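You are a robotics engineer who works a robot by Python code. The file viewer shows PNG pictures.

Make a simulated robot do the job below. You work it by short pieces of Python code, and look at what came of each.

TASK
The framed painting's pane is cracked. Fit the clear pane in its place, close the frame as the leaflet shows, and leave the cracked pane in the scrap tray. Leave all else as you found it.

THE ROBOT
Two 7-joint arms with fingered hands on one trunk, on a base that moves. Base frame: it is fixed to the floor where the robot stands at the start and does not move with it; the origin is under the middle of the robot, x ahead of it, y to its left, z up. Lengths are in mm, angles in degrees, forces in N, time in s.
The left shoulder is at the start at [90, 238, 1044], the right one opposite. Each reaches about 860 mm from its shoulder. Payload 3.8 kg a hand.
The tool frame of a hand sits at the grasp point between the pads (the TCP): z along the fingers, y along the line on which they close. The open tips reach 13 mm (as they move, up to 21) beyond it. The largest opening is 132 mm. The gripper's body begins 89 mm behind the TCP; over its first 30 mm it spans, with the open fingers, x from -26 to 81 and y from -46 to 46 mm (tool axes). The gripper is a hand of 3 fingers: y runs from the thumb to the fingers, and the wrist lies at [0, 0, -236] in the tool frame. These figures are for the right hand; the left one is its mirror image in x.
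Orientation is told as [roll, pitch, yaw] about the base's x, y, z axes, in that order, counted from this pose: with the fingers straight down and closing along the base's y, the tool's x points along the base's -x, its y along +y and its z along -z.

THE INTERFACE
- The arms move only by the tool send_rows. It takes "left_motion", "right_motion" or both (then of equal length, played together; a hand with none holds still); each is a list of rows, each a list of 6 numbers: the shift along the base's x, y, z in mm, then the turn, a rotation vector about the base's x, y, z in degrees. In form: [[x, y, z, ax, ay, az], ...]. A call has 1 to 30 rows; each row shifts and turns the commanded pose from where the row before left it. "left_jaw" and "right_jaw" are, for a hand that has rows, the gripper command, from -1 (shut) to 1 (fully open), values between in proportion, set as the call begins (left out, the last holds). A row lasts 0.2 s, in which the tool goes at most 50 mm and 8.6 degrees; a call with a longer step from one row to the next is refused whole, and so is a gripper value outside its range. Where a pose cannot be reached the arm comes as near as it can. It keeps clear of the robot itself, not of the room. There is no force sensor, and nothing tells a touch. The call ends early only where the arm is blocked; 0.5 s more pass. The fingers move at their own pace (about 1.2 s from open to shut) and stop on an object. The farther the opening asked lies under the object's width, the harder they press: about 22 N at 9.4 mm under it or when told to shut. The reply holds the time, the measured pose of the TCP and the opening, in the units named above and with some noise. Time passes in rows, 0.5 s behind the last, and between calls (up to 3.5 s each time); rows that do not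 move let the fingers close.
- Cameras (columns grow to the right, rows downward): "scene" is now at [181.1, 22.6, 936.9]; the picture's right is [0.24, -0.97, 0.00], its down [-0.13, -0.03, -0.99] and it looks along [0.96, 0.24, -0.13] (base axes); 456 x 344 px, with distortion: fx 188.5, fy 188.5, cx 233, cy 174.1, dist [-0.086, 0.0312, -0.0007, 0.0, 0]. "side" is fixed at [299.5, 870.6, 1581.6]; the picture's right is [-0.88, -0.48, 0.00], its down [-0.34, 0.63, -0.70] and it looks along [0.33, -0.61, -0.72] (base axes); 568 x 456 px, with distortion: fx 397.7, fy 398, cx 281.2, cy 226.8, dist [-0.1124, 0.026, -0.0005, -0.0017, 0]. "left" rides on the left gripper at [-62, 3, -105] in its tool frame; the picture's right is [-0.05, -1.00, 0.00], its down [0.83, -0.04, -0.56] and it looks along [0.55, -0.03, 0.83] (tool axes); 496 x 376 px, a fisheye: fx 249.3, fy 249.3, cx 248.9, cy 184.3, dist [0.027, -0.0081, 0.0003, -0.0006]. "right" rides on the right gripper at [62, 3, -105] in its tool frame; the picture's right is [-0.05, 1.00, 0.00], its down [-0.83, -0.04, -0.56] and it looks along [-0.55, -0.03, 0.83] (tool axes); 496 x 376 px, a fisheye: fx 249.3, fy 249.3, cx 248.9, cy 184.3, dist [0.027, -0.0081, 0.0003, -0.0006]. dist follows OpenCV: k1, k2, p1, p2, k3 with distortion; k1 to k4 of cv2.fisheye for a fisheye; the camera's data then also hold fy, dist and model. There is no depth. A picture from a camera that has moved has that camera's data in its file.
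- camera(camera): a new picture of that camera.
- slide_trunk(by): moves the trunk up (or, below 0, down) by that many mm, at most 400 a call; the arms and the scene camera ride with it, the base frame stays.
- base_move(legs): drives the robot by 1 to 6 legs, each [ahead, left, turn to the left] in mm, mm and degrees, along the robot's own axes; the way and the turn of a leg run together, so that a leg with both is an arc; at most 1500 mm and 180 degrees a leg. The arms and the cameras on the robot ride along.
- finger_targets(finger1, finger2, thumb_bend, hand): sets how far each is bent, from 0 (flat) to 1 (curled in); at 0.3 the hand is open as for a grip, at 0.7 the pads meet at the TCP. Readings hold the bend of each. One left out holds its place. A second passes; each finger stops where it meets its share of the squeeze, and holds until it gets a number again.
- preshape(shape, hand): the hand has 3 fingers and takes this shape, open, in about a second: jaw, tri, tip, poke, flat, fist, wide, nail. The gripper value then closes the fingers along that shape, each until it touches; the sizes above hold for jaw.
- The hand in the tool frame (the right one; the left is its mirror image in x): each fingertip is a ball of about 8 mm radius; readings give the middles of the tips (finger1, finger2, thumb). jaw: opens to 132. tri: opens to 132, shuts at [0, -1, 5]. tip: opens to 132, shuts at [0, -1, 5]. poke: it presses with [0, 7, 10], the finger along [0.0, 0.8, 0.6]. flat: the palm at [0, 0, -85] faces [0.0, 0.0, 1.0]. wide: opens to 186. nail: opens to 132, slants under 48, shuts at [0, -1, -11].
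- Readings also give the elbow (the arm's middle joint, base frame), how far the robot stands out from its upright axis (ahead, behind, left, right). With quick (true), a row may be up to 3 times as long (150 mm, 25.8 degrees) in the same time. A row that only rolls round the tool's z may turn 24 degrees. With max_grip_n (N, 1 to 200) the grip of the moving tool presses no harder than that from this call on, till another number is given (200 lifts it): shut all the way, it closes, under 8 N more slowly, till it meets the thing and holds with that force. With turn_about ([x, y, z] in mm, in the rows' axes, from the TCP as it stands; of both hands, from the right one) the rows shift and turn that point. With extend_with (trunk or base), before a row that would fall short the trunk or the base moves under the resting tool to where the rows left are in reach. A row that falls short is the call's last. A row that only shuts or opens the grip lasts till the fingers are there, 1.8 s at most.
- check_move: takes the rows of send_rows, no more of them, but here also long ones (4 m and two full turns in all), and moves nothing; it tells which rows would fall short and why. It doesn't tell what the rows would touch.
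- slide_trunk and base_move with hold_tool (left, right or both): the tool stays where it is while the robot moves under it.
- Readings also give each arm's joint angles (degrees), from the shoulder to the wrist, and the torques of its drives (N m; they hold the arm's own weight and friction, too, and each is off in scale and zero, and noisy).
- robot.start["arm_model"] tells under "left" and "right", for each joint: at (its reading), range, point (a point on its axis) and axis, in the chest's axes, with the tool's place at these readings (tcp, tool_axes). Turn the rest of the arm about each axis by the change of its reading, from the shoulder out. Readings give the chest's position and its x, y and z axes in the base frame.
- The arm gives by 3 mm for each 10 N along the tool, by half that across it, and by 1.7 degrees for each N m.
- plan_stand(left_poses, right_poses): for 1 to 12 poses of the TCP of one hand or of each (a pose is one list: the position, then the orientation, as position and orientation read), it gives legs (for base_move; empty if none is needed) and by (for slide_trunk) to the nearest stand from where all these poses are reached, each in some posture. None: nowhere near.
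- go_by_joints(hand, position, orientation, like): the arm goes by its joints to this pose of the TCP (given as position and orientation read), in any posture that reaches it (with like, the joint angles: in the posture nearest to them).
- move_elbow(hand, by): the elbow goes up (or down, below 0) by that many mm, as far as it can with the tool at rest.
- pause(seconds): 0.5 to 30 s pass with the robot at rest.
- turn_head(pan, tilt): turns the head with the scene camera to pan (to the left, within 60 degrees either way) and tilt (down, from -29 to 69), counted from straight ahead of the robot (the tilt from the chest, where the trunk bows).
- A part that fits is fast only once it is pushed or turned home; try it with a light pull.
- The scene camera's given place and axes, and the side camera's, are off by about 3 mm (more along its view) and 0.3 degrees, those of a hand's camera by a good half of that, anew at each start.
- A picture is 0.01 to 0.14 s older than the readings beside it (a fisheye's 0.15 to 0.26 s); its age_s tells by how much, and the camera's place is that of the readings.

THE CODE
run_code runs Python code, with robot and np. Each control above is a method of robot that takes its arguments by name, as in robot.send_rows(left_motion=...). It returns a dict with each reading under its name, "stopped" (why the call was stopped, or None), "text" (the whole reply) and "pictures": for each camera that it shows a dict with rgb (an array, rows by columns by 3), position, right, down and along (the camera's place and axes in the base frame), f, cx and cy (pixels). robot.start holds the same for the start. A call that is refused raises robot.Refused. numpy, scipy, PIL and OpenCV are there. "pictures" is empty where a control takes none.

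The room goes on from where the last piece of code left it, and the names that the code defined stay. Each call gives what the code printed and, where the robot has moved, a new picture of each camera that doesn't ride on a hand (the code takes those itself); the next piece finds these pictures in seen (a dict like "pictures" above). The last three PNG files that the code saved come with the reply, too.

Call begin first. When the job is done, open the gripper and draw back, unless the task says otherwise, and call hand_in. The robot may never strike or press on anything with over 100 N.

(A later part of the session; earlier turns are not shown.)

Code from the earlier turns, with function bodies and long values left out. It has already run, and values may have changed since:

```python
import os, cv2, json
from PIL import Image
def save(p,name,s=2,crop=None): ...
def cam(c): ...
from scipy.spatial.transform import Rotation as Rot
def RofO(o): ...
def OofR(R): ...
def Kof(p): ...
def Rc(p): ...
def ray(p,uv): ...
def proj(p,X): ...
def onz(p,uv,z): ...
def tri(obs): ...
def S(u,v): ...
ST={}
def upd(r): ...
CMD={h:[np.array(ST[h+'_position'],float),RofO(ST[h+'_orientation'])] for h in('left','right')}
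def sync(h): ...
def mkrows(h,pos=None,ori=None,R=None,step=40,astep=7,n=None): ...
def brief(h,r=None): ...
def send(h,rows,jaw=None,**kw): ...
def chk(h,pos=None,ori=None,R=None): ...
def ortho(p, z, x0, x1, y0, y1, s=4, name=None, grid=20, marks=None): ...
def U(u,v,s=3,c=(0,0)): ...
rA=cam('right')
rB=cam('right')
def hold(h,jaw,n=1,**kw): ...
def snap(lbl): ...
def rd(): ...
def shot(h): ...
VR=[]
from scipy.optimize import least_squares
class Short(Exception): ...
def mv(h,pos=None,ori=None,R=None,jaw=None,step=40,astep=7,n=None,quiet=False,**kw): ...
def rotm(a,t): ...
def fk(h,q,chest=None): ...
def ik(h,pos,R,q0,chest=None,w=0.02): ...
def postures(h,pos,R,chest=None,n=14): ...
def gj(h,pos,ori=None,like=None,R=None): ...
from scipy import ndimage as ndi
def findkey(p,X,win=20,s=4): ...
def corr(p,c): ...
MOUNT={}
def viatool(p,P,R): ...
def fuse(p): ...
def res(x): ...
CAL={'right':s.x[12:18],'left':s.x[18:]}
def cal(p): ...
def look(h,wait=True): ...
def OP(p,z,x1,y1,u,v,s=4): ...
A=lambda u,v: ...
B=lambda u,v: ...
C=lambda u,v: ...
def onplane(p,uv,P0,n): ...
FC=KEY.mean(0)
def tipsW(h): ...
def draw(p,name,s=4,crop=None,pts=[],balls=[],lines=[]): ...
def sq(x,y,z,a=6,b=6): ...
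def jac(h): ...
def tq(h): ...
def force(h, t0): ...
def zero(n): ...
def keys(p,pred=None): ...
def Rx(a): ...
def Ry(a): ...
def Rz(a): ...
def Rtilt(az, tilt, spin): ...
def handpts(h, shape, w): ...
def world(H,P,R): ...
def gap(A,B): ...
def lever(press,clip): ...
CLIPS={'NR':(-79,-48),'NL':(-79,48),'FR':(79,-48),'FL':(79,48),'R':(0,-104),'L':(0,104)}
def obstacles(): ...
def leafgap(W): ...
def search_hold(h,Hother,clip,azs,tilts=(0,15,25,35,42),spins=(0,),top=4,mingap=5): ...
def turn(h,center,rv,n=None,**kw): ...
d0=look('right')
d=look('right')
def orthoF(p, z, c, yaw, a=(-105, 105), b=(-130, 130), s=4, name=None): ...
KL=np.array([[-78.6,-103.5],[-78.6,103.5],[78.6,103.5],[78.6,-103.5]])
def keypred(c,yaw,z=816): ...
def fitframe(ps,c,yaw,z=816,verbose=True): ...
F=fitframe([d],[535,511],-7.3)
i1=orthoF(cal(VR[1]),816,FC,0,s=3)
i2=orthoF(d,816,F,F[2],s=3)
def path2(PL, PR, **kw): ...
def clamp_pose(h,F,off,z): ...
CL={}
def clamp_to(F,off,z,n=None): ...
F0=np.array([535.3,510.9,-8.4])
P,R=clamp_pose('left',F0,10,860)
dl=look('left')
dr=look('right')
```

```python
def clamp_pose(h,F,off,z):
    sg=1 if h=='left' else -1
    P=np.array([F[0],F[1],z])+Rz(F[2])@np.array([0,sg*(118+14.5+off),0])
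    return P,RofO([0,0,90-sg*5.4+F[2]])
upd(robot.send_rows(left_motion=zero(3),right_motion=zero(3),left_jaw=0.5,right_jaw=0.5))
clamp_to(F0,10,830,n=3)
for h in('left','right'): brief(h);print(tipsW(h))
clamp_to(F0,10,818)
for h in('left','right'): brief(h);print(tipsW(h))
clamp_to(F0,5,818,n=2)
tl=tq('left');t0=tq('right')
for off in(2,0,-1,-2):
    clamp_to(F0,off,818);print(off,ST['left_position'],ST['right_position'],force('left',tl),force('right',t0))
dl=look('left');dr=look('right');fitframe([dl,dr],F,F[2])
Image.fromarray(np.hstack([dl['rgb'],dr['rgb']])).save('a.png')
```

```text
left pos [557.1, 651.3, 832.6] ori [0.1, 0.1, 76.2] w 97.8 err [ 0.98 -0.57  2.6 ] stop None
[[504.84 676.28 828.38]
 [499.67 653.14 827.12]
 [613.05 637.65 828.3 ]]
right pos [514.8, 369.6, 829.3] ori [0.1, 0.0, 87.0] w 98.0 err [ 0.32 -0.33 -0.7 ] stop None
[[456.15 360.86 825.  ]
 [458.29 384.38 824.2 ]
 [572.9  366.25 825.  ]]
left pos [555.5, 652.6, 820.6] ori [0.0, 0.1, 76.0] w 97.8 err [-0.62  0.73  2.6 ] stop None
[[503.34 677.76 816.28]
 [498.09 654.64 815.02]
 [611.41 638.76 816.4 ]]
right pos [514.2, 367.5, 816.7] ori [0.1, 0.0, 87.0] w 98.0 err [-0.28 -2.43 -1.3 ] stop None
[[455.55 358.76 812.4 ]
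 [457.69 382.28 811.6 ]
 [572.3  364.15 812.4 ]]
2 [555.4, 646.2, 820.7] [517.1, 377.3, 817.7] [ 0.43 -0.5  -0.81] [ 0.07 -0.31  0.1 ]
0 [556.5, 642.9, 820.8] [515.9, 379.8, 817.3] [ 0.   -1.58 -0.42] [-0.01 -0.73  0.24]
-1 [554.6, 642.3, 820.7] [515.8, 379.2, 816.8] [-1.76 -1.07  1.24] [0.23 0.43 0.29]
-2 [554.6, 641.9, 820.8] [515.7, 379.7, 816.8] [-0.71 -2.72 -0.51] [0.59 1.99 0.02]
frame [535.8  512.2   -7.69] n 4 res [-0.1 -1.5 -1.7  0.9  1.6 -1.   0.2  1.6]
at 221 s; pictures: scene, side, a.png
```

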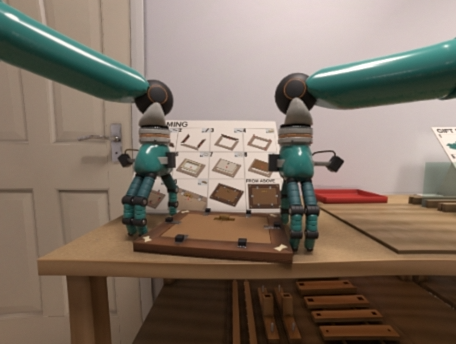

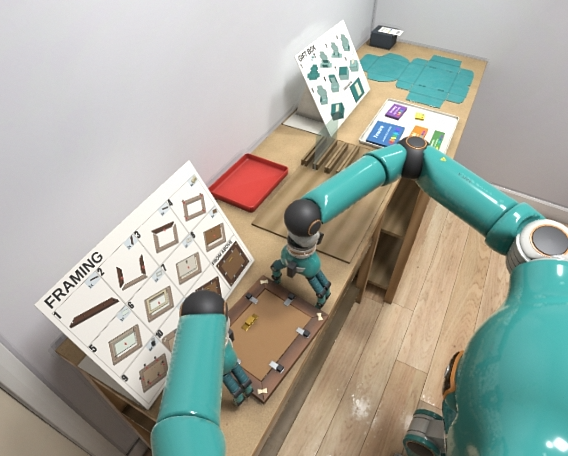

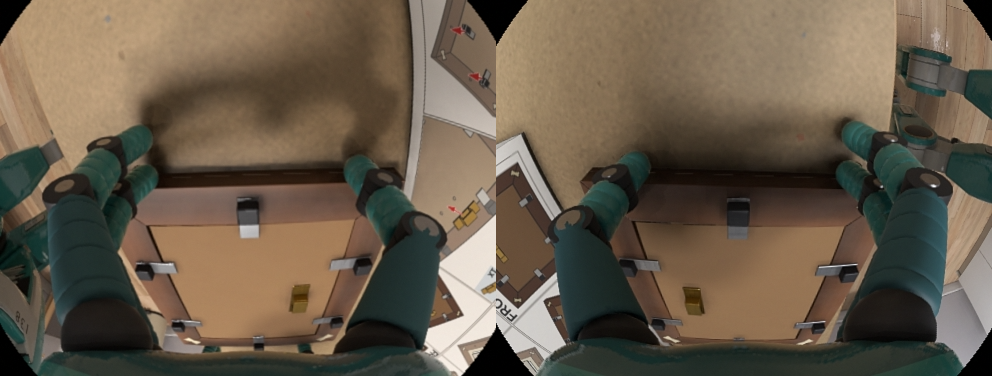

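```python
clamp_to(F0,3,818)
CMD['left'][0]=CMD['left'][0]+[0.2,0.8,2.4];CMD['right'][0]=CMD['right'][0]+[0,-0.7,-0.8]
clamp_to(F0,3,817.5)
for off in(-1,-2.5,-3.5):
    clamp_to(F0,off,817.5);print(off,ST['left_position'],ST['right_position'],force('left',tl),force('right',t0))
clamp_to([531,515,-5],-3.5,817.5,n=5)
clamp_to([529,521.3,0],-3.5,817.5,n=6)
print(force('left',tl),force('right',t0))
clamp_to([529,521.3,0],8,817.5)
clamp_to([529,521.3,0],8,880,n=4)
dl=look('left');dr=look('right');F=fitframe([dl,dr],[529,521],0)
print(keys(dl),keys(dr))
Image.fromarray(np.hstack([orthoF(dl,816,F,0,s=3),orthoF(dr,816,F,0,s=3)])).save('a.png')
```

```text
-1 [554.0, 641.5, 818.7] [516.4, 378.9, 816.2] [-1.42 -0.48  1.6 ] [ 0.49  1.92 -0.27]
-2.5 [555.5, 640.5, 817.6] [516.3, 381.6, 818.6] [-1.3  -3.8   0.41] [ 0.27  2.75 -0.13]
-3.5 [556.2, 639.7, 816.7] [515.9, 381.8, 818.6] [-2.03 -6.01  0.42] [ 0.72  4.51 -0.02]
[-1.49 -4.55 -0.96] [ 0.93  5.04 -0.39]
frame [528.67 521.38   0.17] n 4 res [ 0.2 -0.8 -0.1 -0.8  0.1  0.8 -0.1  0.7]
{0: array([450.1, 418.5]), 3: array([607.7, 418.9])} {1: array([449.7, 624.1]), 2: array([607.2, 624.5])}
at 231 s; pictures: scene, side, a.png
```

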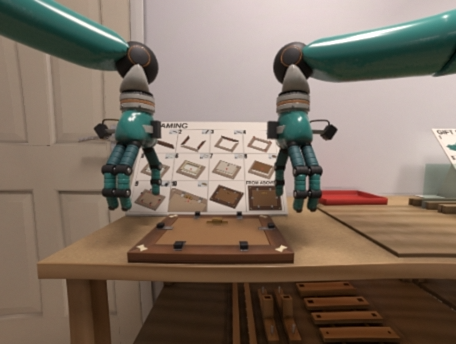

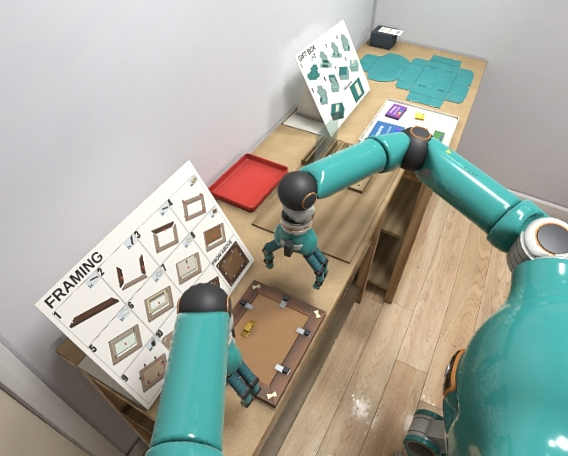

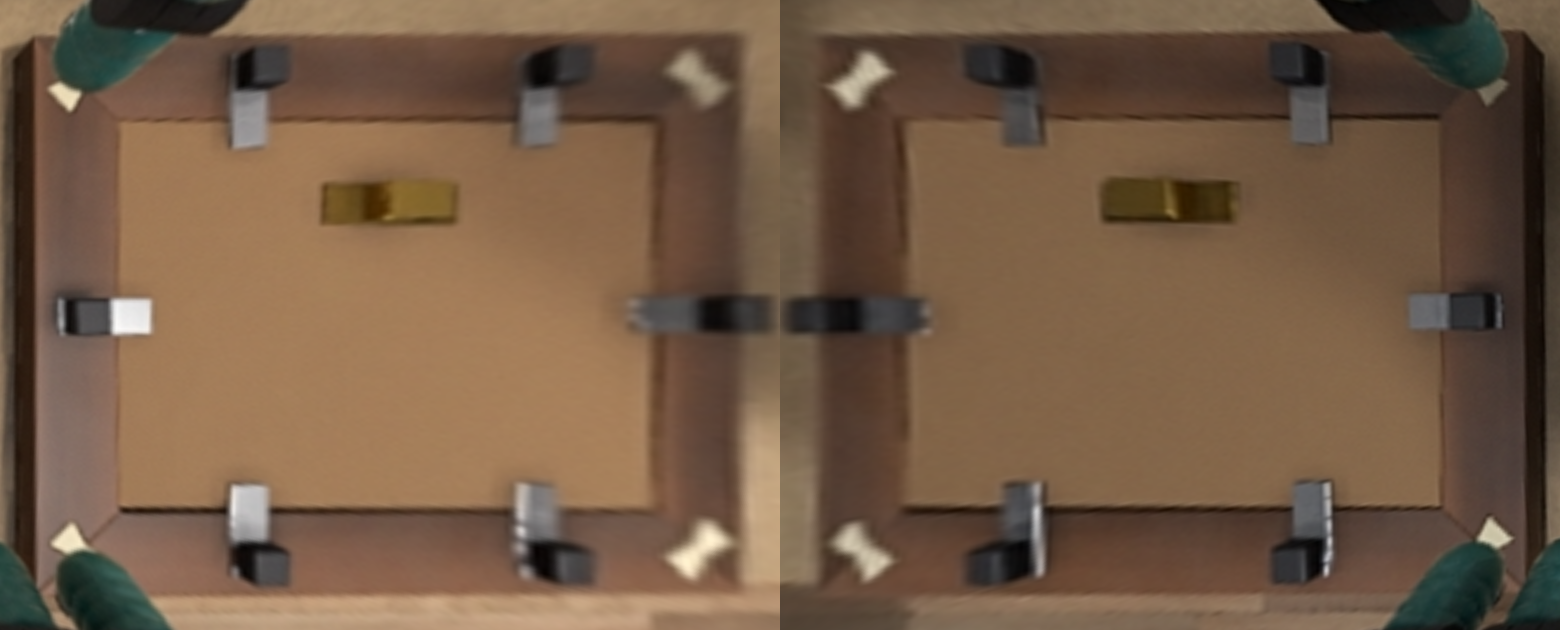

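```python
mv('left',[500,720,940],[0,0,150])
mv('right',[480,430,920],[0,0,20])
upd(robot.preshape(shape='nail',hand='right'));hold('right',-0.62,7)
mv('right',[480,500,900],[0,0,0])
d=look('right');F=fitframe([d],F,F[2])
def clipxy(name,F): return np.array(F[:2])+Rz(F[2])[:2,:2]@np.array(CLIPS[name])
c=clipxy('NR',F);print(c)
mv('right',[c[0],c[1],840],[0,0,0]);mv('right',[c[0],c[1],826]);t0=tq('right')
for z in(825,827,829,831):
    mv('right',[c[0],c[1],z],quiet=True);print(z,force('right',t0),ST['right_position'])
d=look('right');draw(d,'a',6,(170,80,340,230),lines=[sq(c[0],c[1],825)]);print(keys(d))
```

```text
left pos [499.7, 719.9, 940.1] ori [0.1, 0.4, 149.9] w 99.1 err [-0.3 -0.1  0.1] stop None
right pos [479.2, 429.4, 919.8] ori [-0.2, -0.1, 19.9] w 98.3 err [-0.8 -0.6 -0.2] stop None
right pos [480.8, 499.0, 899.7] ori [0.1, 0.2, 0.1] w 25.4 err [ 0.8 -1.  -0.3] stop None
frame [529.76 520.86   0.35] n 3 res [ 0.1 -0.1  0.   0.1 -0.1  0. ]
[451.05 472.38]
right pos [449.4, 473.8, 838.6] ori [0.2, 0.0, 0.2] w 25.4 err [-1.65  1.42 -1.4 ] stop None
right pos [450.7, 473.4, 824.9] ori [0.2, 0.1, 0.3] w 25.4 err [-0.35  1.02 -1.1 ] stop None
825 [-0.16 -0.06  0.59] [448.9, 472.8, 823.3]
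827 [0.05 0.04 1.47] [449.7, 472.4, 825.8]
829 [-0.19 -1.49  2.1 ] [448.9, 472.1, 829.7]
831 [-0.26 -1.51  2.2 ] [448.5, 472.3, 831.0]
{1: array([449.3, 624.3]), 3: array([608.5, 417.4])}
at 246 s; pictures: scene, side, a.png
```

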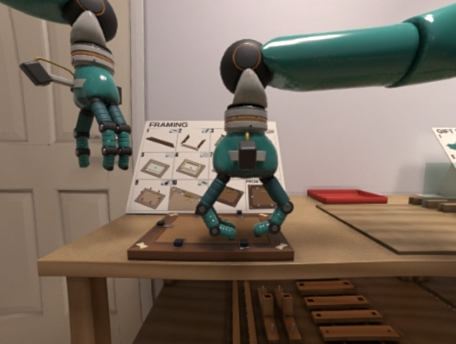

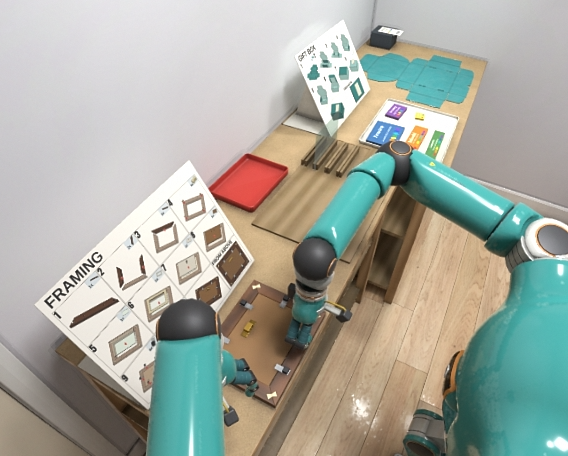

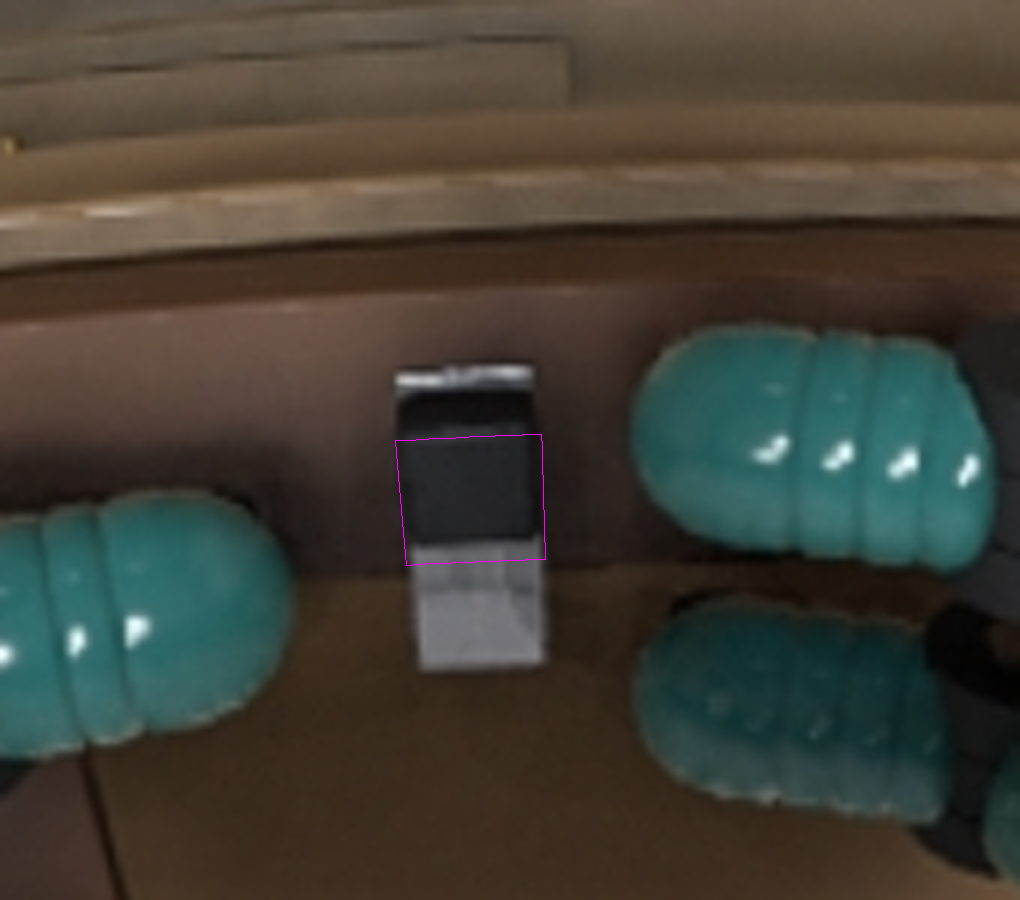

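```python
from scipy.optimize import minimize
def box(x0,x1,y0,y1,z0,z1): return np.array([[x,y,z] for x in(x0,x1) for y in(y0,y1) for z in(z0,z1)],float)
CLIPM=[box(-6.3,23,-6,6,0,1.5),box(-5.7,5.7,-5.8,5.8,1.5,8.8)]
def chroma(p):
    im=cv2.GaussianBlur(p['rgb'].astype(np.float32),(0,0),0.6)+3
    r,g,b=im[...,0],im[...,1],im[...,2]
    return (r-b)/(r+b), (g>r*1.22)&(b>r*1.1)
def rend(p,polys,c,S=6):
    m=np.zeros(((c[3]-c[1])*S,(c[2]-c[0])*S),np.uint8)
    for P in polys:
        uv=(proj(p,P)-c[:2]+.5)*S-.5
        cv2.fillConvexPoly(m,cv2.convexHull(np.round(uv*16).astype(np.int32)),255,shift=4)
    return cv2.GaussianBlur(cv2.resize(m,(c[2]-c[0],c[3]-c[1]),interpolation=cv2.INTER_AREA).astype(np.float32)/255,(0,0),0.8)
def clippolys(x,z): return [B@Rz(x[2]).T+[x[0],x[1],z] for B in CLIPM]
def fitclip(p,x0,z=816,name=None,rng=3):
    x0=np.array(x0,float);uv=proj(p,np.vstack(clippolys(x0,z)))
    c=np.r_[np.floor(uv.min(0))-12,np.ceil(uv.max(0))+12].astype(int)
    ch,teal=chroma(p);ch=ch[c[1]:c[3],c[0]:c[2]];ok=~ndi.binary_dilation(teal,iterations=2)[c[1]:c[3],c[0]:c[2]]
    m0=rend(p,clippolys(x0,z),c)
    bg=np.percentile(ch[ok&(m0<.1)],25);fg=np.median(ch[ok&(m0>.9)])
    G=np.clip((bg-ch)/(bg-fg),0,1)
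    f=lambda x:(((rend(p,clippolys(x,z),c)-G)**2)[ok]).sum()
    best=min(([x0[0]+a,x0[1]+b,x0[2]] for a in np.arange(-rng,rng+1,1.5) for b in np.arange(-rng,rng+1,1.5)),key=f)
    s=minimize(f,best,method='Nelder-Mead',options=dict(initial_simplex=np.array(best)+np.vstack([np.zeros(3),np.diag([.8,.8,3])]),xatol=.03,fatol=.05))
    im=None
    if name is not False:
        P=clippolys(s.x,z)
        im=draw(p,name,8,tuple(c),lines=[B[[1,3,7,5,1]] for B in P])
    return s.x,s.fun/m0.sum(),im
def campose_tool(p):
    # tool pose implied by this (calibrated) picture
    h=p['hand'];t,Rm=MOUNT[h];c=CAL[h]
    Rraw=Rc(p).T@Rot.from_rotvec(c[3:6],degrees=True).as_matrix().T
    praw=p['position']-Rraw@c[:3];R=Rraw@Rm.T
    return praw-R@t,R
x,e,_=fitclip(d,[c[0],c[1],0],name='a');print(x,e,campose_tool(d)[0])
```

```text
[449.46 472.12   0.77] 0.03585466224432047 [448.75 472.56 830.58]
at 246 s; pictures: a.png
```

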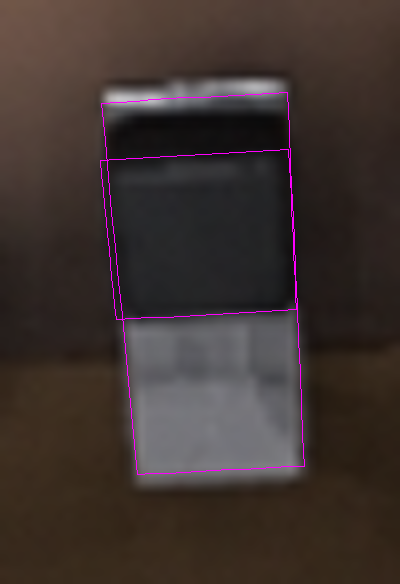

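```python
def centre_on_clip(h,x0,zs,zhand,yaw,off=(0,0),it=2,name=None):
    x=np.array(x0,float)
    mv(h,[x[0],x[1],zhand],[0,0,yaw],quiet=True,step=15)
    for i in range(it+1):
        d=look(h);x,e,_=fitclip(d,x,zs,name=name if name else False);P,R=campose_tool(d)
        dl=x[:2]-(P+R@[off[0],off[1],0])[:2]
        print('  clip',x,'fit %.3f'%e,'delta',dl,'z %.1f'%P[2])
        if np.abs(dl).max()<0.5 or i==it: break
        mv(h,CMD[h][0]+np.r_[np.clip(dl,-4,4),0],quiet=True)
    return x,d
def rel(h,dx=0,dy=0,dz=0,**kw):
    kw.setdefault('quiet',True);return mv(h,CMD[h][0]+[dx,dy,dz],**kw)
def touchdown(h,zmin,thr=2.0,step=1,first=None):
    if first is not None: mv(h,np.r_[CMD[h][0][:2],first],quiet=True,step=4)
    t=tq(h)
    while CMD[h][0][2]>zmin:
        rel(h,dz=-step);f=force(h,t)[2]
        print('  z %.1f read %.1f f %.1f'%(CMD[h][0][2],ST[h+'_position'][2],f))
        if f<-thr: break
    return t
x,d=centre_on_clip('right',x,816,821,0,off=(0,-0.5))
t0=touchdown('right',810.5,first=816)
send('right',zero(1),-1,max_grip_n=200); hold('right',-1,2)
print(ST['right_width'],ST['right_fingertips'])
ims=[];ims2=[]
for dz in(0,2,2,2):
    if dz: rel('right',dz=dz)
    print(CMD['right'][0][2],ST['right_position'],ST['right_width'],force('right',t0))
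    d=look('right',False);ims.append(draw(d,None,3,(200,100,300,220)));ims2.append(draw(cam('scene'),None,3,(200,180,300,280)))
Image.fromarray(np.vstack([np.hstack(ims),np.hstack(ims2)])).save('a.png')
```

```text
clip [449.81 471.62   0.77] fit 0.039 delta [ 1.85 -0.14] z 820.2
  clip [449.92 472.05   0.69] fit 0.033 delta [-0.73 -0.06] z 820.6
  clip [449.81 472.61   0.87] fit 0.031 delta [ 0.01 -0.14] z 820.0
  z 815.0 read 814.7 f -0.3
  z 814.0 read 813.9 f -0.1
  z 813.0 read 813.8 f -2.8
5.6 [[11.6, 4.2, -13.9], [-12.1, 12.4, -10.0], [-0.2, -12.4, -13.4]]
813.0 [449.5, 471.7, 813.5] 5.6 [ 0.23 -0.98 -1.36]
815.0 [448.8, 473.1, 814.2] 1.8 [ 0.7  -0.75  1.81]
817.0 [449.7, 471.7, 815.3] 1.0 [ 1.22 -0.18  2.33]
819.0 [449.4, 473.2, 818.2] 0.4 [ 1.29 -1.38  3.21]
at 255 s; pictures: scene, side, a.png
```

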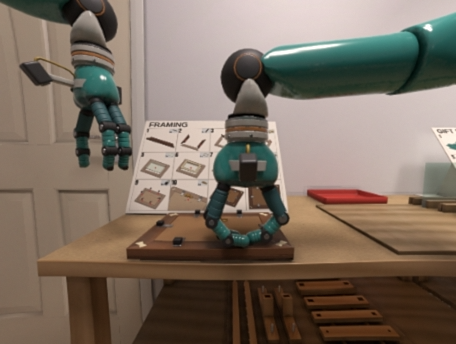

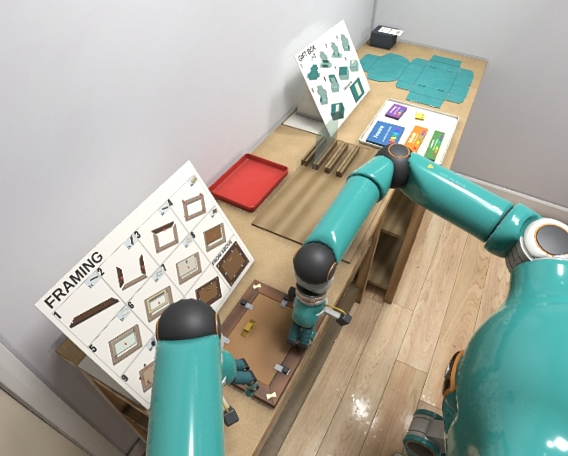

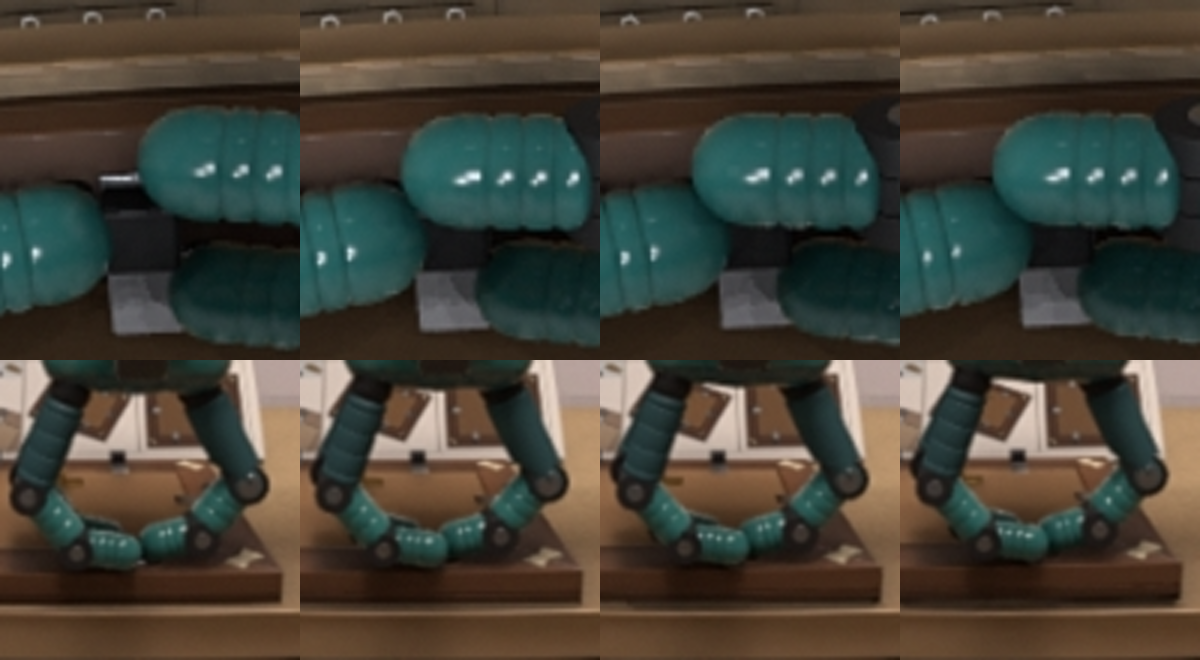

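```python
rel('right',dz=-5.5,step=2)
hold('right',-0.62,4)
rel('right',dz=10,step=5)
d=look('right');x,e,_=fitclip(d,x,816,name='a');print(x,e,keys(d))
hold('left',-1,6)
RL=Rtilt(45,35,105)
mv('right',[420,465,860])
mv('left',[520,560,890],R=RL)
mv('left',[498,469,850],R=RL)
def press_left(zfirst,dz):
    global tl
    mv('left',np.r_[CMD['left'][0][:2],zfirst],quiet=True,step=6);tl=tq('left')
    rel('left',dz=-dz,step=2);print('holder',ST['left_position'],force('left',tl))
press_left(836,11)
```

```text
[450.5  472.61  -0.02] 0.037661340135029475 {1: array([451.2, 626.1]), 3: array([609.4, 415.8])}
right pos [419.9, 464.2, 858.4] ori [0.2, 0.1, 0.4] w 25.1 err [-0.1 -0.8 -1.6] stop None
left pos [518.6, 559.9, 889.2] ori [31.4, 17.0, 109.8] w 0.0 err [-1.4 -0.1 -0.8] stop None
left pos [499.6, 468.0, 848.4] ori [31.4, 16.6, 109.9] w 0.0 err [ 1.6 -1.  -1.6] stop None
holder [498.7, 469.0, 829.4] [  0.65  -2.43 -10.82]
at 271 s; pictures: scene, side, a.png
```

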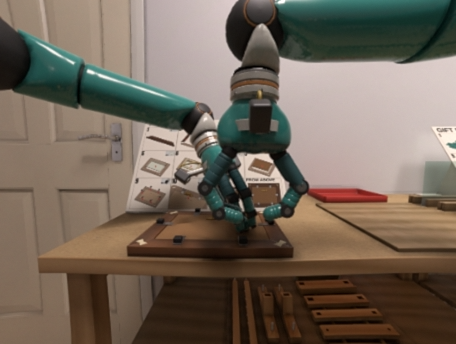

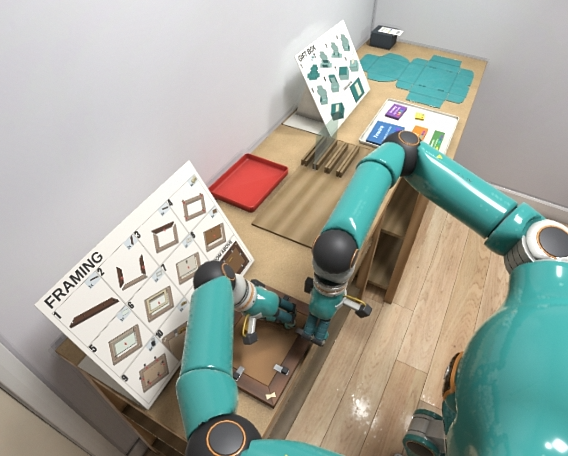

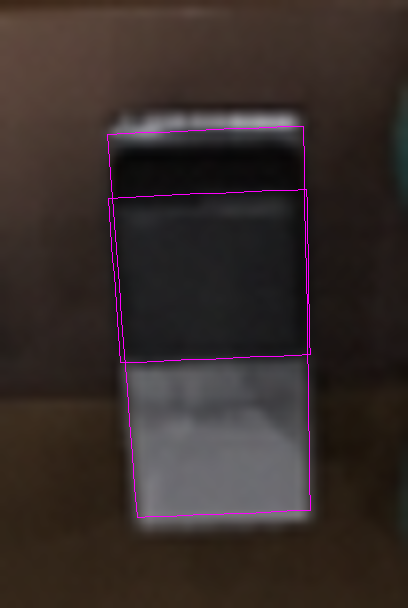

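```python
mv('right',[448,473,835],quiet=True)
x,d=centre_on_clip('right',x,816,821,0,off=(1.6,0))
t0=touchdown('right',811,first=816)
rel('right',dz=-0.7)
send('right',zero(1),-1,max_grip_n=15); hold('right',-1,2)
print(ST['right_width'],ST['right_fingertips'])
ims=[];ims2=[]
for dz in(0,2,2,2):
    if dz: rel('right',dz=dz)
    print(CMD['right'][0][2],ST['right_position'],ST['right_width'],force('right',t0))
    d=look('right',False);ims.append(draw(d,None,3,(200,100,300,220)));ims2.append(draw(cam('scene'),None,3,(200,180,300,280)))
    if ST['right_width']<4: break
Image.fromarray(np.vstack([np.hstack(ims),np.hstack(ims2)])).save('a.png')
```

```text
clip [450.14 473.52   0.06] fit 0.030 delta [0.68 0.02] z 820.6
  clip [450.16 473.43   0.13] fit 0.036 delta [ 0.8  -0.18] z 820.7
  clip [450.12 473.49  -0.1 ] fit 0.036 delta [ 0.75 -0.12] z 820.7
  z 815.0 read 815.0 f 0.8
  z 814.0 read 814.8 f -0.2
  z 813.0 read 813.3 f -1.4
  z 812.0 read 812.8 f -3.2
8.1 [[11.8, 11.0, -10.7], [-12.4, 11.4, -11.1], [0.5, -13.0, -13.1]]
811.3 [452.0, 474.3, 812.3] 8.1 [-1.55 -4.55 -1.36]
813.3 [451.9, 474.1, 812.6] 7.7 [-2.33 -3.72  1.54]
815.3 [451.3, 473.9, 813.4] 7.0 [-2.49 -4.02  5.69]
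817.3 [451.2, 473.4, 813.9] 6.8 [-2.74 -3.9   7.1 ]
at 281 s; pictures: scene, side, a.png
```

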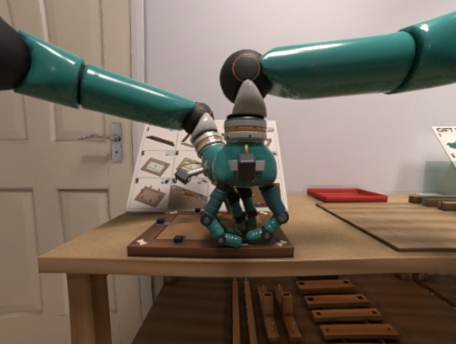

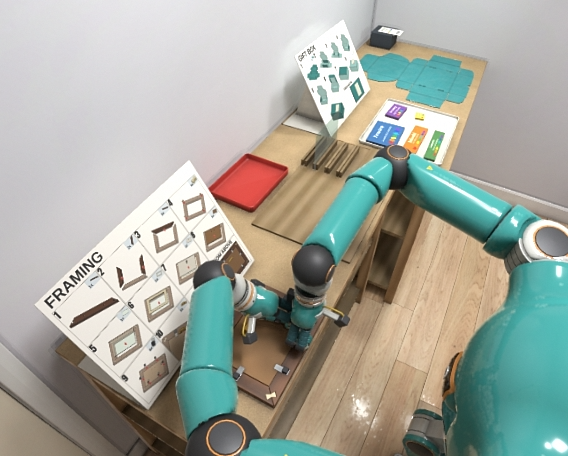

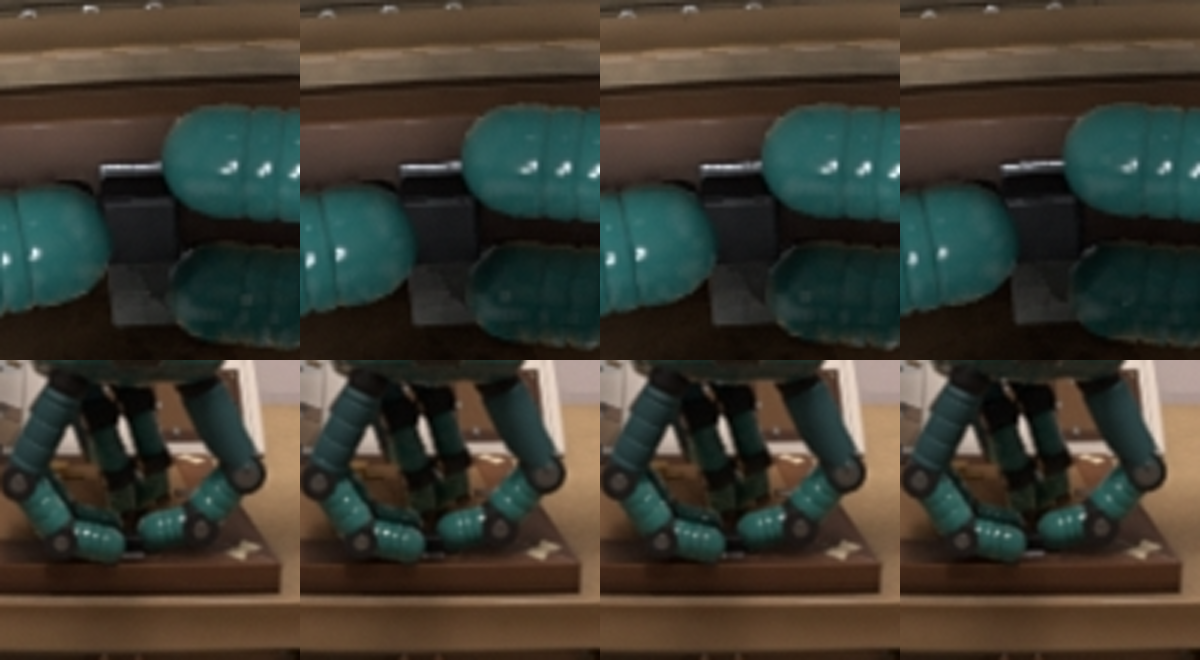

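```python
send('right',zero(2),-1,max_grip_n=20)
ims=[];ims2=[]
for dz in(0,1,1,1):
    if dz: rel('right',dz=dz)
    print(CMD['right'][0][2],ST['right_position'],ST['right_width'],force('right',t0),force('left',tl),ST['right_fingertips'])
    d=look('right',False);ims.append(draw(d,None,3,(200,100,300,220)));ims2.append(draw(cam('scene'),None,3,(200,180,300,280)))
    if ST['right_width']<4: break
Image.fromarray(np.vstack([np.hstack(ims),np.hstack(ims2)])).save('a.png')
```

```text
817.3 [452.2, 473.7, 813.7] 5.0 [-2.51 -4.32  6.08] [  0.74   0.11 -10.21] [[11.9, 10.9, -10.1], [-12.1, 11.2, -9.8], [-0.4, -12.1, -12.3]]
818.3 [452.1, 473.4, 813.9] 4.6 [-2.95 -4.41  7.57] [  1.     0.09 -10.41] [[11.9, 10.9, -10.1], [-12.1, 11.2, -9.8], [-0.4, -12.1, -12.3]]
819.3 [452.1, 472.6, 818.8] 4.6 [-0.21 -3.18  2.59] [  0.15   0.36 -10.22] [[11.9, 10.9, -10.1], [-12.1, 11.2, -9.8], [-0.4, -12.1, -12.3]]
820.3 [451.1, 473.0, 820.9] 4.6 [-1.06 -4.36  3.08] [ 0.48  0.88 -9.61] [[11.9, 10.9, -10.1], [-12.1, 11.2, -9.8], [-0.4, -12.1, -12.3]]
at 283 s; pictures: scene, side, a.png
```

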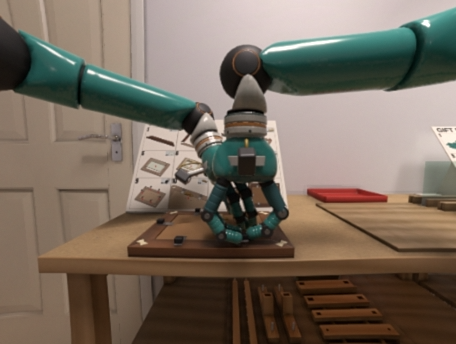

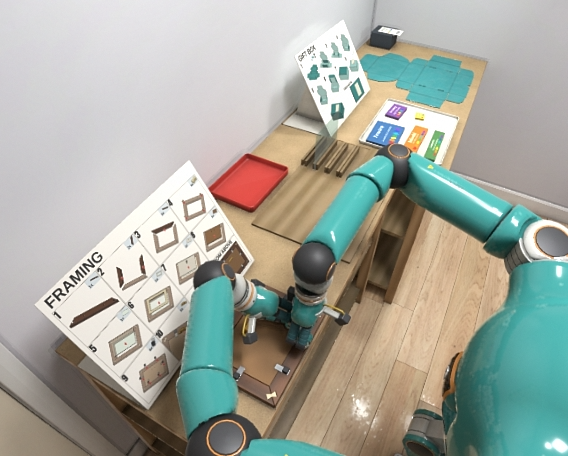

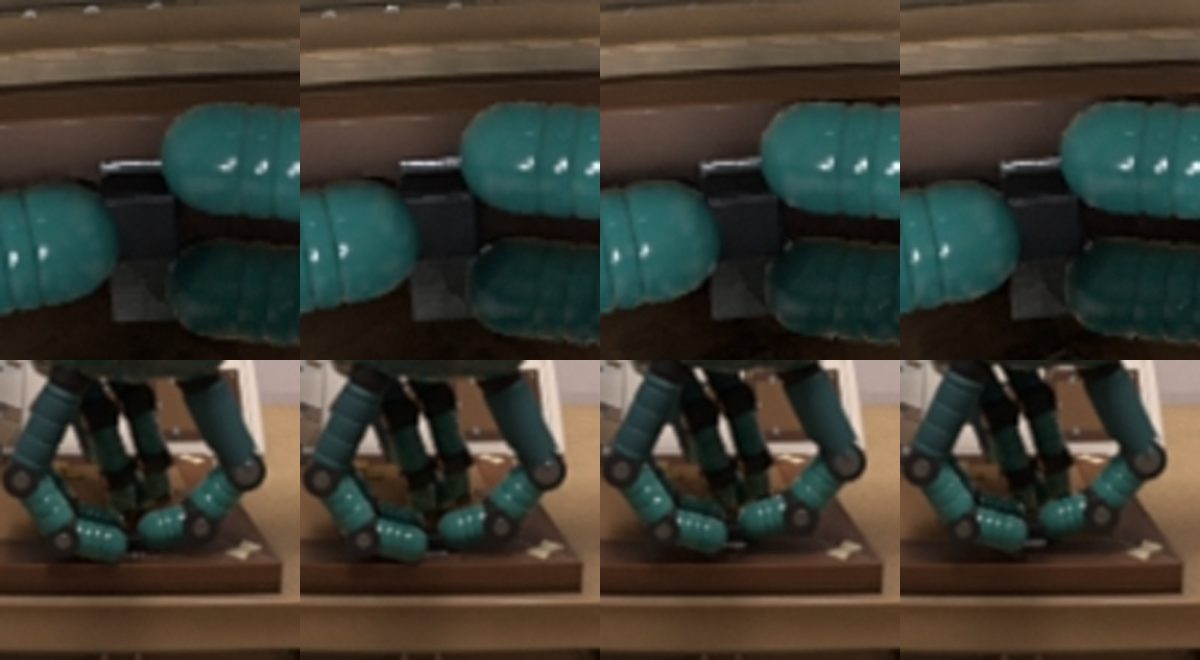

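```python
send('right',zero(2),-1,max_grip_n=12)
for i in range(5):
    rel('right',dz=2.5);print(CMD['right'][0][2],ST['right_position'],ST['right_width'],force('right',t0))
d=look('right');draw(d,'a',6,(170,80,340,230))
rel('left',dz=15,step=5);mv('left',[520,560,890]);
mv('right',[440,470,900])
mv('left',[445,560,890],R=Rtilt(90,70,90),jaw=0.6);hold('left',0.6,4)
dl=look('left');save(dl,'b',5,(150,100,350,280));print(ST['right_width'],ST['right_fingertips'])
```

```text
822.8 [451.5, 472.3, 820.2] 5.1 [-1.35 -4.51  3.21]
825.3 [451.5, 472.7, 825.9] 5.2 [0.01 0.21 0.63]
827.8 [451.0, 472.4, 827.1] 5.2 [-0.35 -1.14  0.61]
830.3 [451.5, 471.9, 828.5] 5.2 [ 0.15  0.32 -0.57]
832.8 [451.0, 472.3, 831.4] 5.2 [-0.39 -1.46  1.57]
left pos [521.0, 561.0, 889.2] ori [31.3, 16.9, 109.9] w 0.0 err [ 1.   1.  -0.8] stop None
right pos [441.4, 467.9, 899.4] ori [0.0, -0.2, 0.3] w 5.2 err [ 1.4 -2.1 -0.6] stop None
left pos [446.4, 559.2, 890.3] ori [-1.0, 70.0, 88.8] w 105.6 err [ 1.4 -0.8  0.3] stop None
5.5 [[12.3, 10.7, -11.2], [-11.0, 10.4, -10.9], [-0.1, -12.8, -12.2]]
at 294 s; pictures: scene, side, a.png, b.png
```

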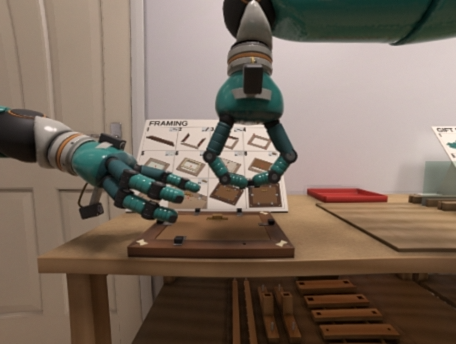

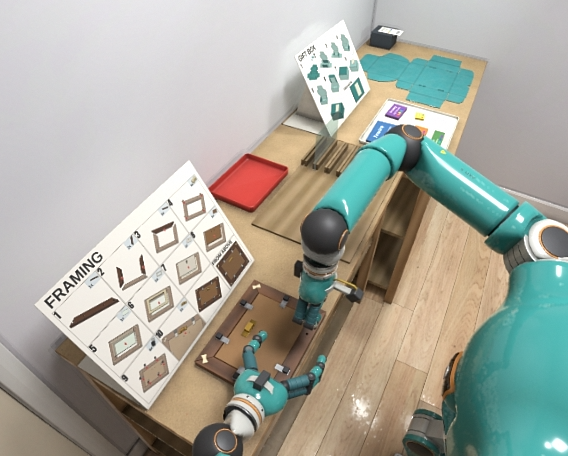

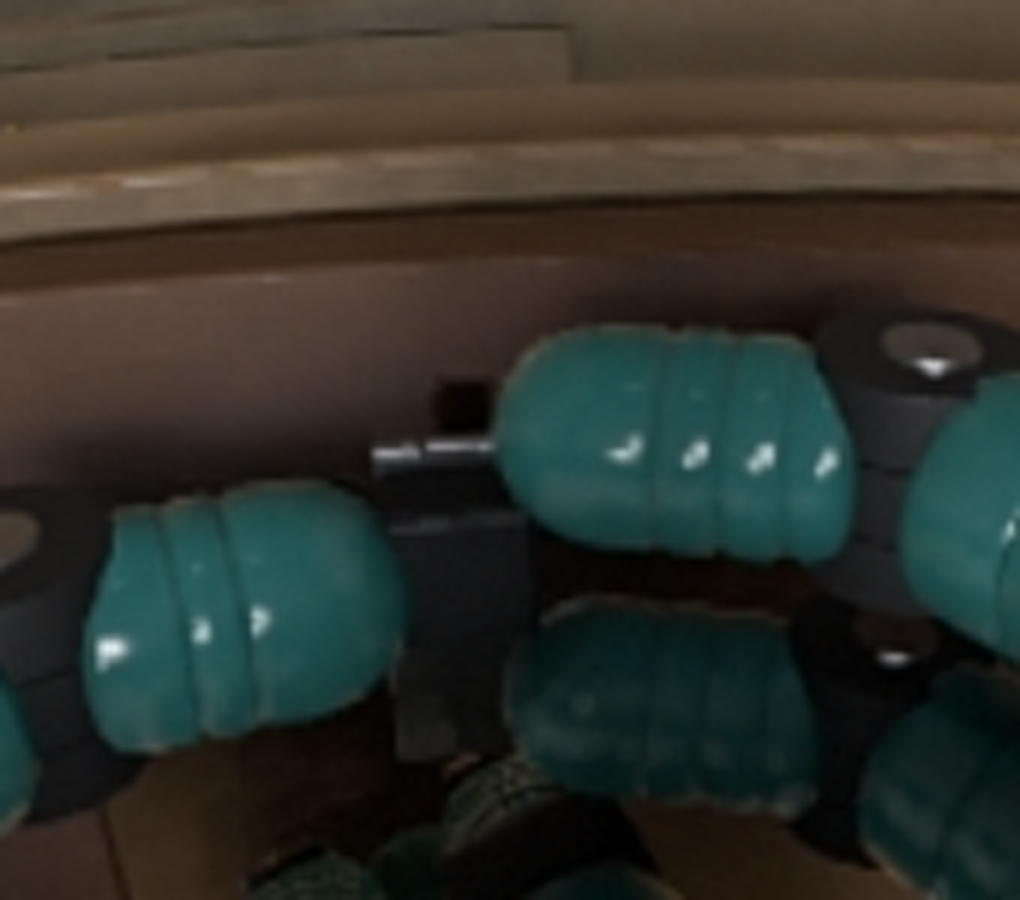

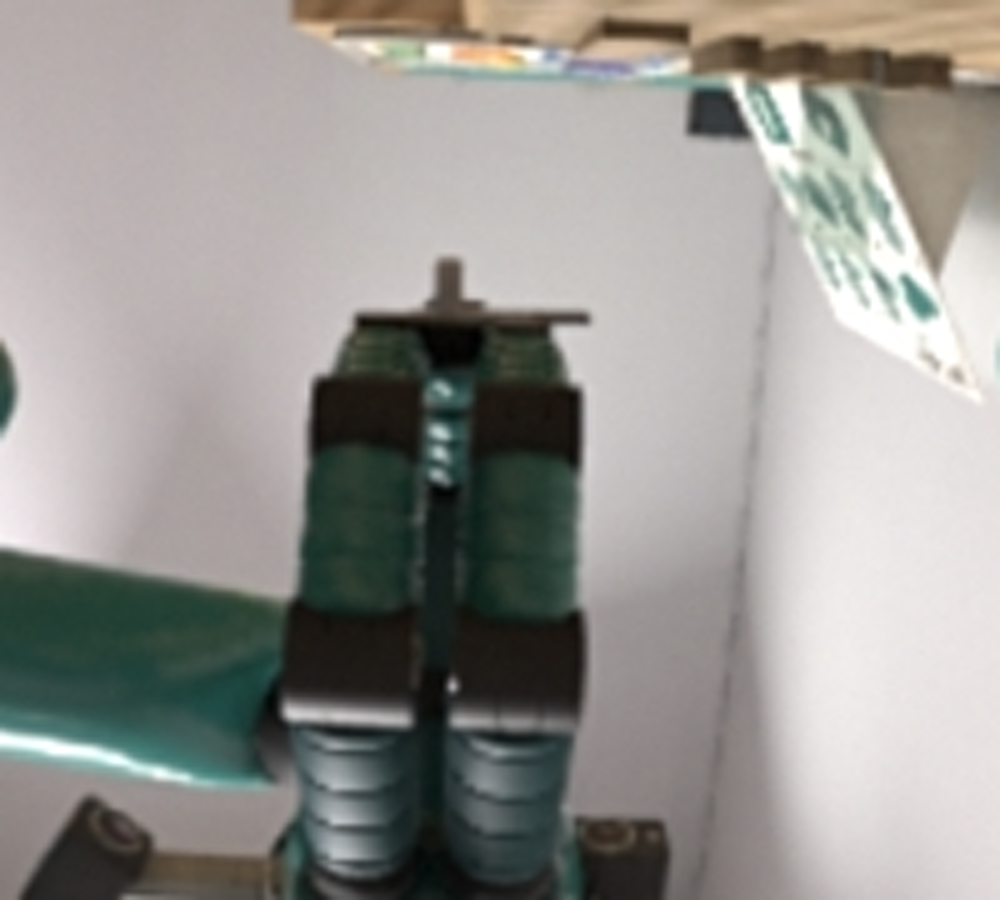

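```python
mv('left',[450,740,960],[0,0,150],jaw=-1)
mv('right',[420,330,930])
def base(legs):
    r=upd(robot.base_move(legs=legs))
    print(ST['robot x, y, heading'],r['stopped'],[l for l in r['text'].split('\n') if 'short' in l or 'bump' in l])
    for h in('left','right'):
        sync(h);P,R,_=fk(h,ST[h+'_joint angles'])
def base_to(x,y,th=0):
    a=np.array(ST['robot x, y, heading']);dv=Rz(-a[2])@np.array([x-a[0],y-a[1],0])
    base([[float(dv[0]),float(dv[1]),float(th-a[2])]])
base_to(60,430)
for P,y in(([524,-236,812],90),([524,-236,812],-90),([524,-44,812],90),([608,569,812],0),([529,625,812],90),([529,625,812],-90),([450,569,812],0),([529,417,812],90)):
    print(P,y,ik('right',np.array(P,float),RofO([0,0,y]),np.array(ST['right_joint angles'])-[0,0,0,0,0,0,y]))
mv('right',[500,100,900]);mv('right',[500,-130,880])
d=look('right');ortho(d,817,480,620,-270,0,4,'a');print(ST['right_joint angles'],ST['right_width'])
```

```text
left pos [451.2, 740.0, 959.4] ori [0.0, -0.2, 150.1] w 28.8 err [ 1.2  0.  -0.6] stop None
right pos [419.2, 328.8, 930.9] ori [0.1, -0.1, 0.3] w 5.5 err [-0.8 -1.2  0.9] stop None
[60.0, 429.4, 0.2] None []
[524, -236, 812] 90 (array([  34.37,  101.35,  -15.02,   78.09,   90.52,  -77.75, -172.  ]), np.float64(49.870813085297925), np.float64(2.842170943040401e-14))
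[524, -236, 812] -90 (array([ 74.66,  99.35, -59.36,  58.51, 106.51, -81.38, -19.69]), np.float64(0.005741492003611836), np.float64(33.62449220049194))
[524, -44, 812] 90 (array([  67.76,  103.21,  -46.26,   99.81,  100.2 ,  -78.94, -160.85]), np.float64(0.006816648847874762), np.float64(11.153407488156006))
[608, 569, 812] 0 (array([124.15,  11.45, -81.63,  50.24,  96.12, -86.14, -24.72]), np.float64(0.003802506963367739), np.float64(28.856376387848428))
[529, 625, 812] 90 (array([ 126.57,    6.66,  -82.05,   59.21,   96.85,  -84.9 , -100.69]), np.float64(0.004292884867627675), np.float64(29.66308503125483))
[529, 625, 812] -90 (array([126.74,   6.67, -82.34,  59.15,  97.17, -84.71,  79.25]), np.float64(0.003773059961469909), np.float64(29.66660389394947))
[450, 569, 812] 0 (array([126.74,  19.39, -83.94,  91.63,  96.61, -81.15,   8.97]), np.float64(0.0021525965372037772), np.float64(33.851706308135974))
[529, 417, 812] 90 (array([121.19,  44.76, -85.06, 102.54,  95.8 , -80.61, -96.22]), np.float64(0.0017668952116058005), np.float64(34.38521624451455))
right pos [501.6, 100.2, 900.0] ori [0.0, -0.1, 0.7] w 2.3 err [1.6 0.2 0. ] stop None
right pos [501.3, -131.4, 880.0] ori [0.3, -0.2, 0.7] w 3.2 err [ 1.3 -1.4  0. ] stop None
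[95.6, 112.4, -73.0, 89.7, 107.3, -84.0, -89.0] 3.2
at 305 s; pictures: scene, side, a.png
```

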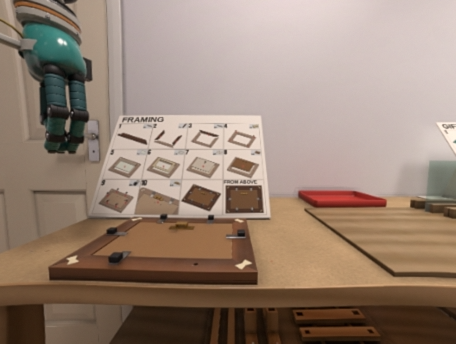

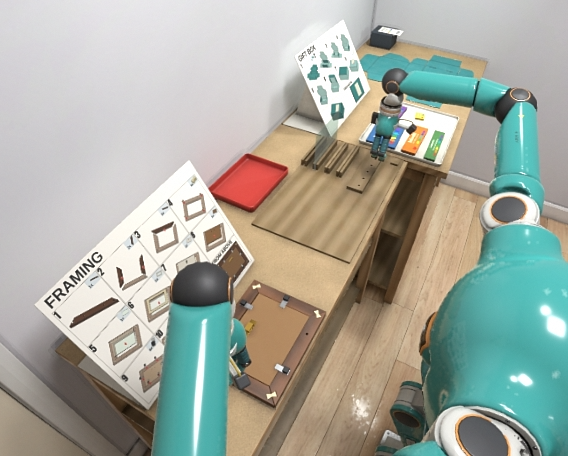

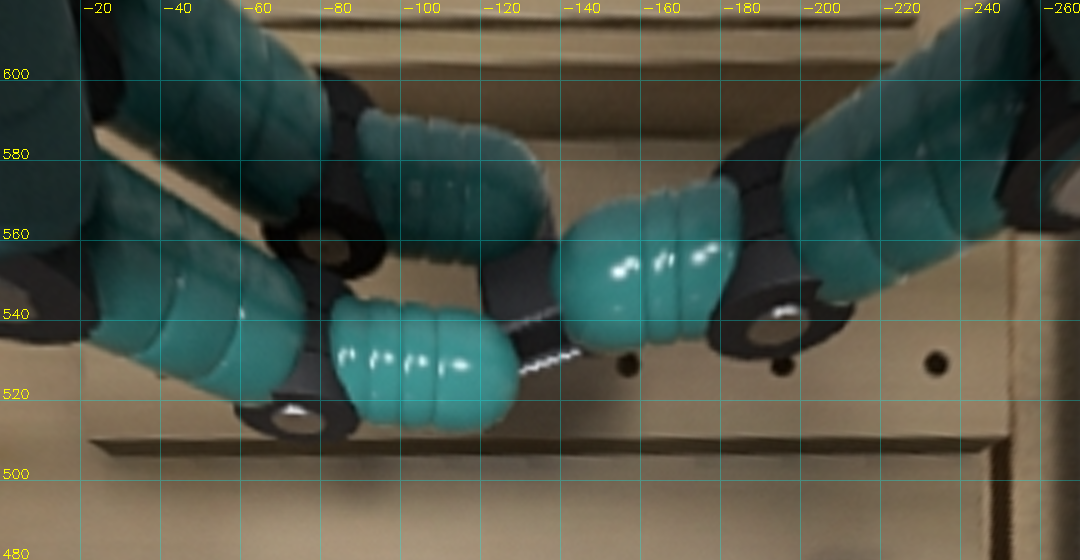

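```python
print(ST['right_fingertips'])
draw(d,'a',6,(170,100,340,250))
def findhole(p,X,win=7,s=6):
    im=ortho(p,X[2],X[0]-win,X[0]+win,X[1]-win,X[1]+win,s,grid=0).astype(float)
    g=im[...,0];lo=np.percentile(g,3);hi=np.median(g)
    lab,k=ndi.label(g<(lo+hi)/2)
    for i in range(1,k+1):
        m=lab==i;a=m.sum()/s/s
        if 12<a<60 and not(m[0].any() or m[-1].any() or m[:,0].any() or m[:,-1].any()):
            v,u=ndi.center_of_mass(m);return np.array([X[0]+win-(v+.5)/s,X[1]+win-(u+.5)/s,X[2]]),2*np.sqrt(a/np.pi)
rAc=corr(rA,CAL['right']);rBc=corr(rB,CAL['right'])
hp=[((887,176),(955,202)),((792,178),(816,203)),((696,183),(675,211)),((602,192),(539,225)),((512,204),(415,245)),((428,218),(308,267))]
for i,y in((4,-195.5),(5,-234),(3,-157)):
    b=findhole(d,[529,y,817]);print(b)
    if b: print(tri([(d,proj(d,b[0])[0]),(rAc,U(*hp[i][0])),(rBc,U(*hp[i][1]))]))
```

```text
[[11.8, 10.1, -11.3], [-12.1, 6.2, -12.4], [-0.6, -10.5, -12.3]]
None
(array([ 528.99, -234.14,  817.  ]), np.float64(5.79649694858504))
(array([ 528.12, -233.53,  818.4 ]), [0.3, 0.7, 0.8])
(array([ 528.78, -157.04,  817.  ]), np.float64(5.534300733056252))
(array([ 527.7 , -157.  ,  818.88]), [0.3, 0.9, 0.8])
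at 305 s; pictures: a.png
```

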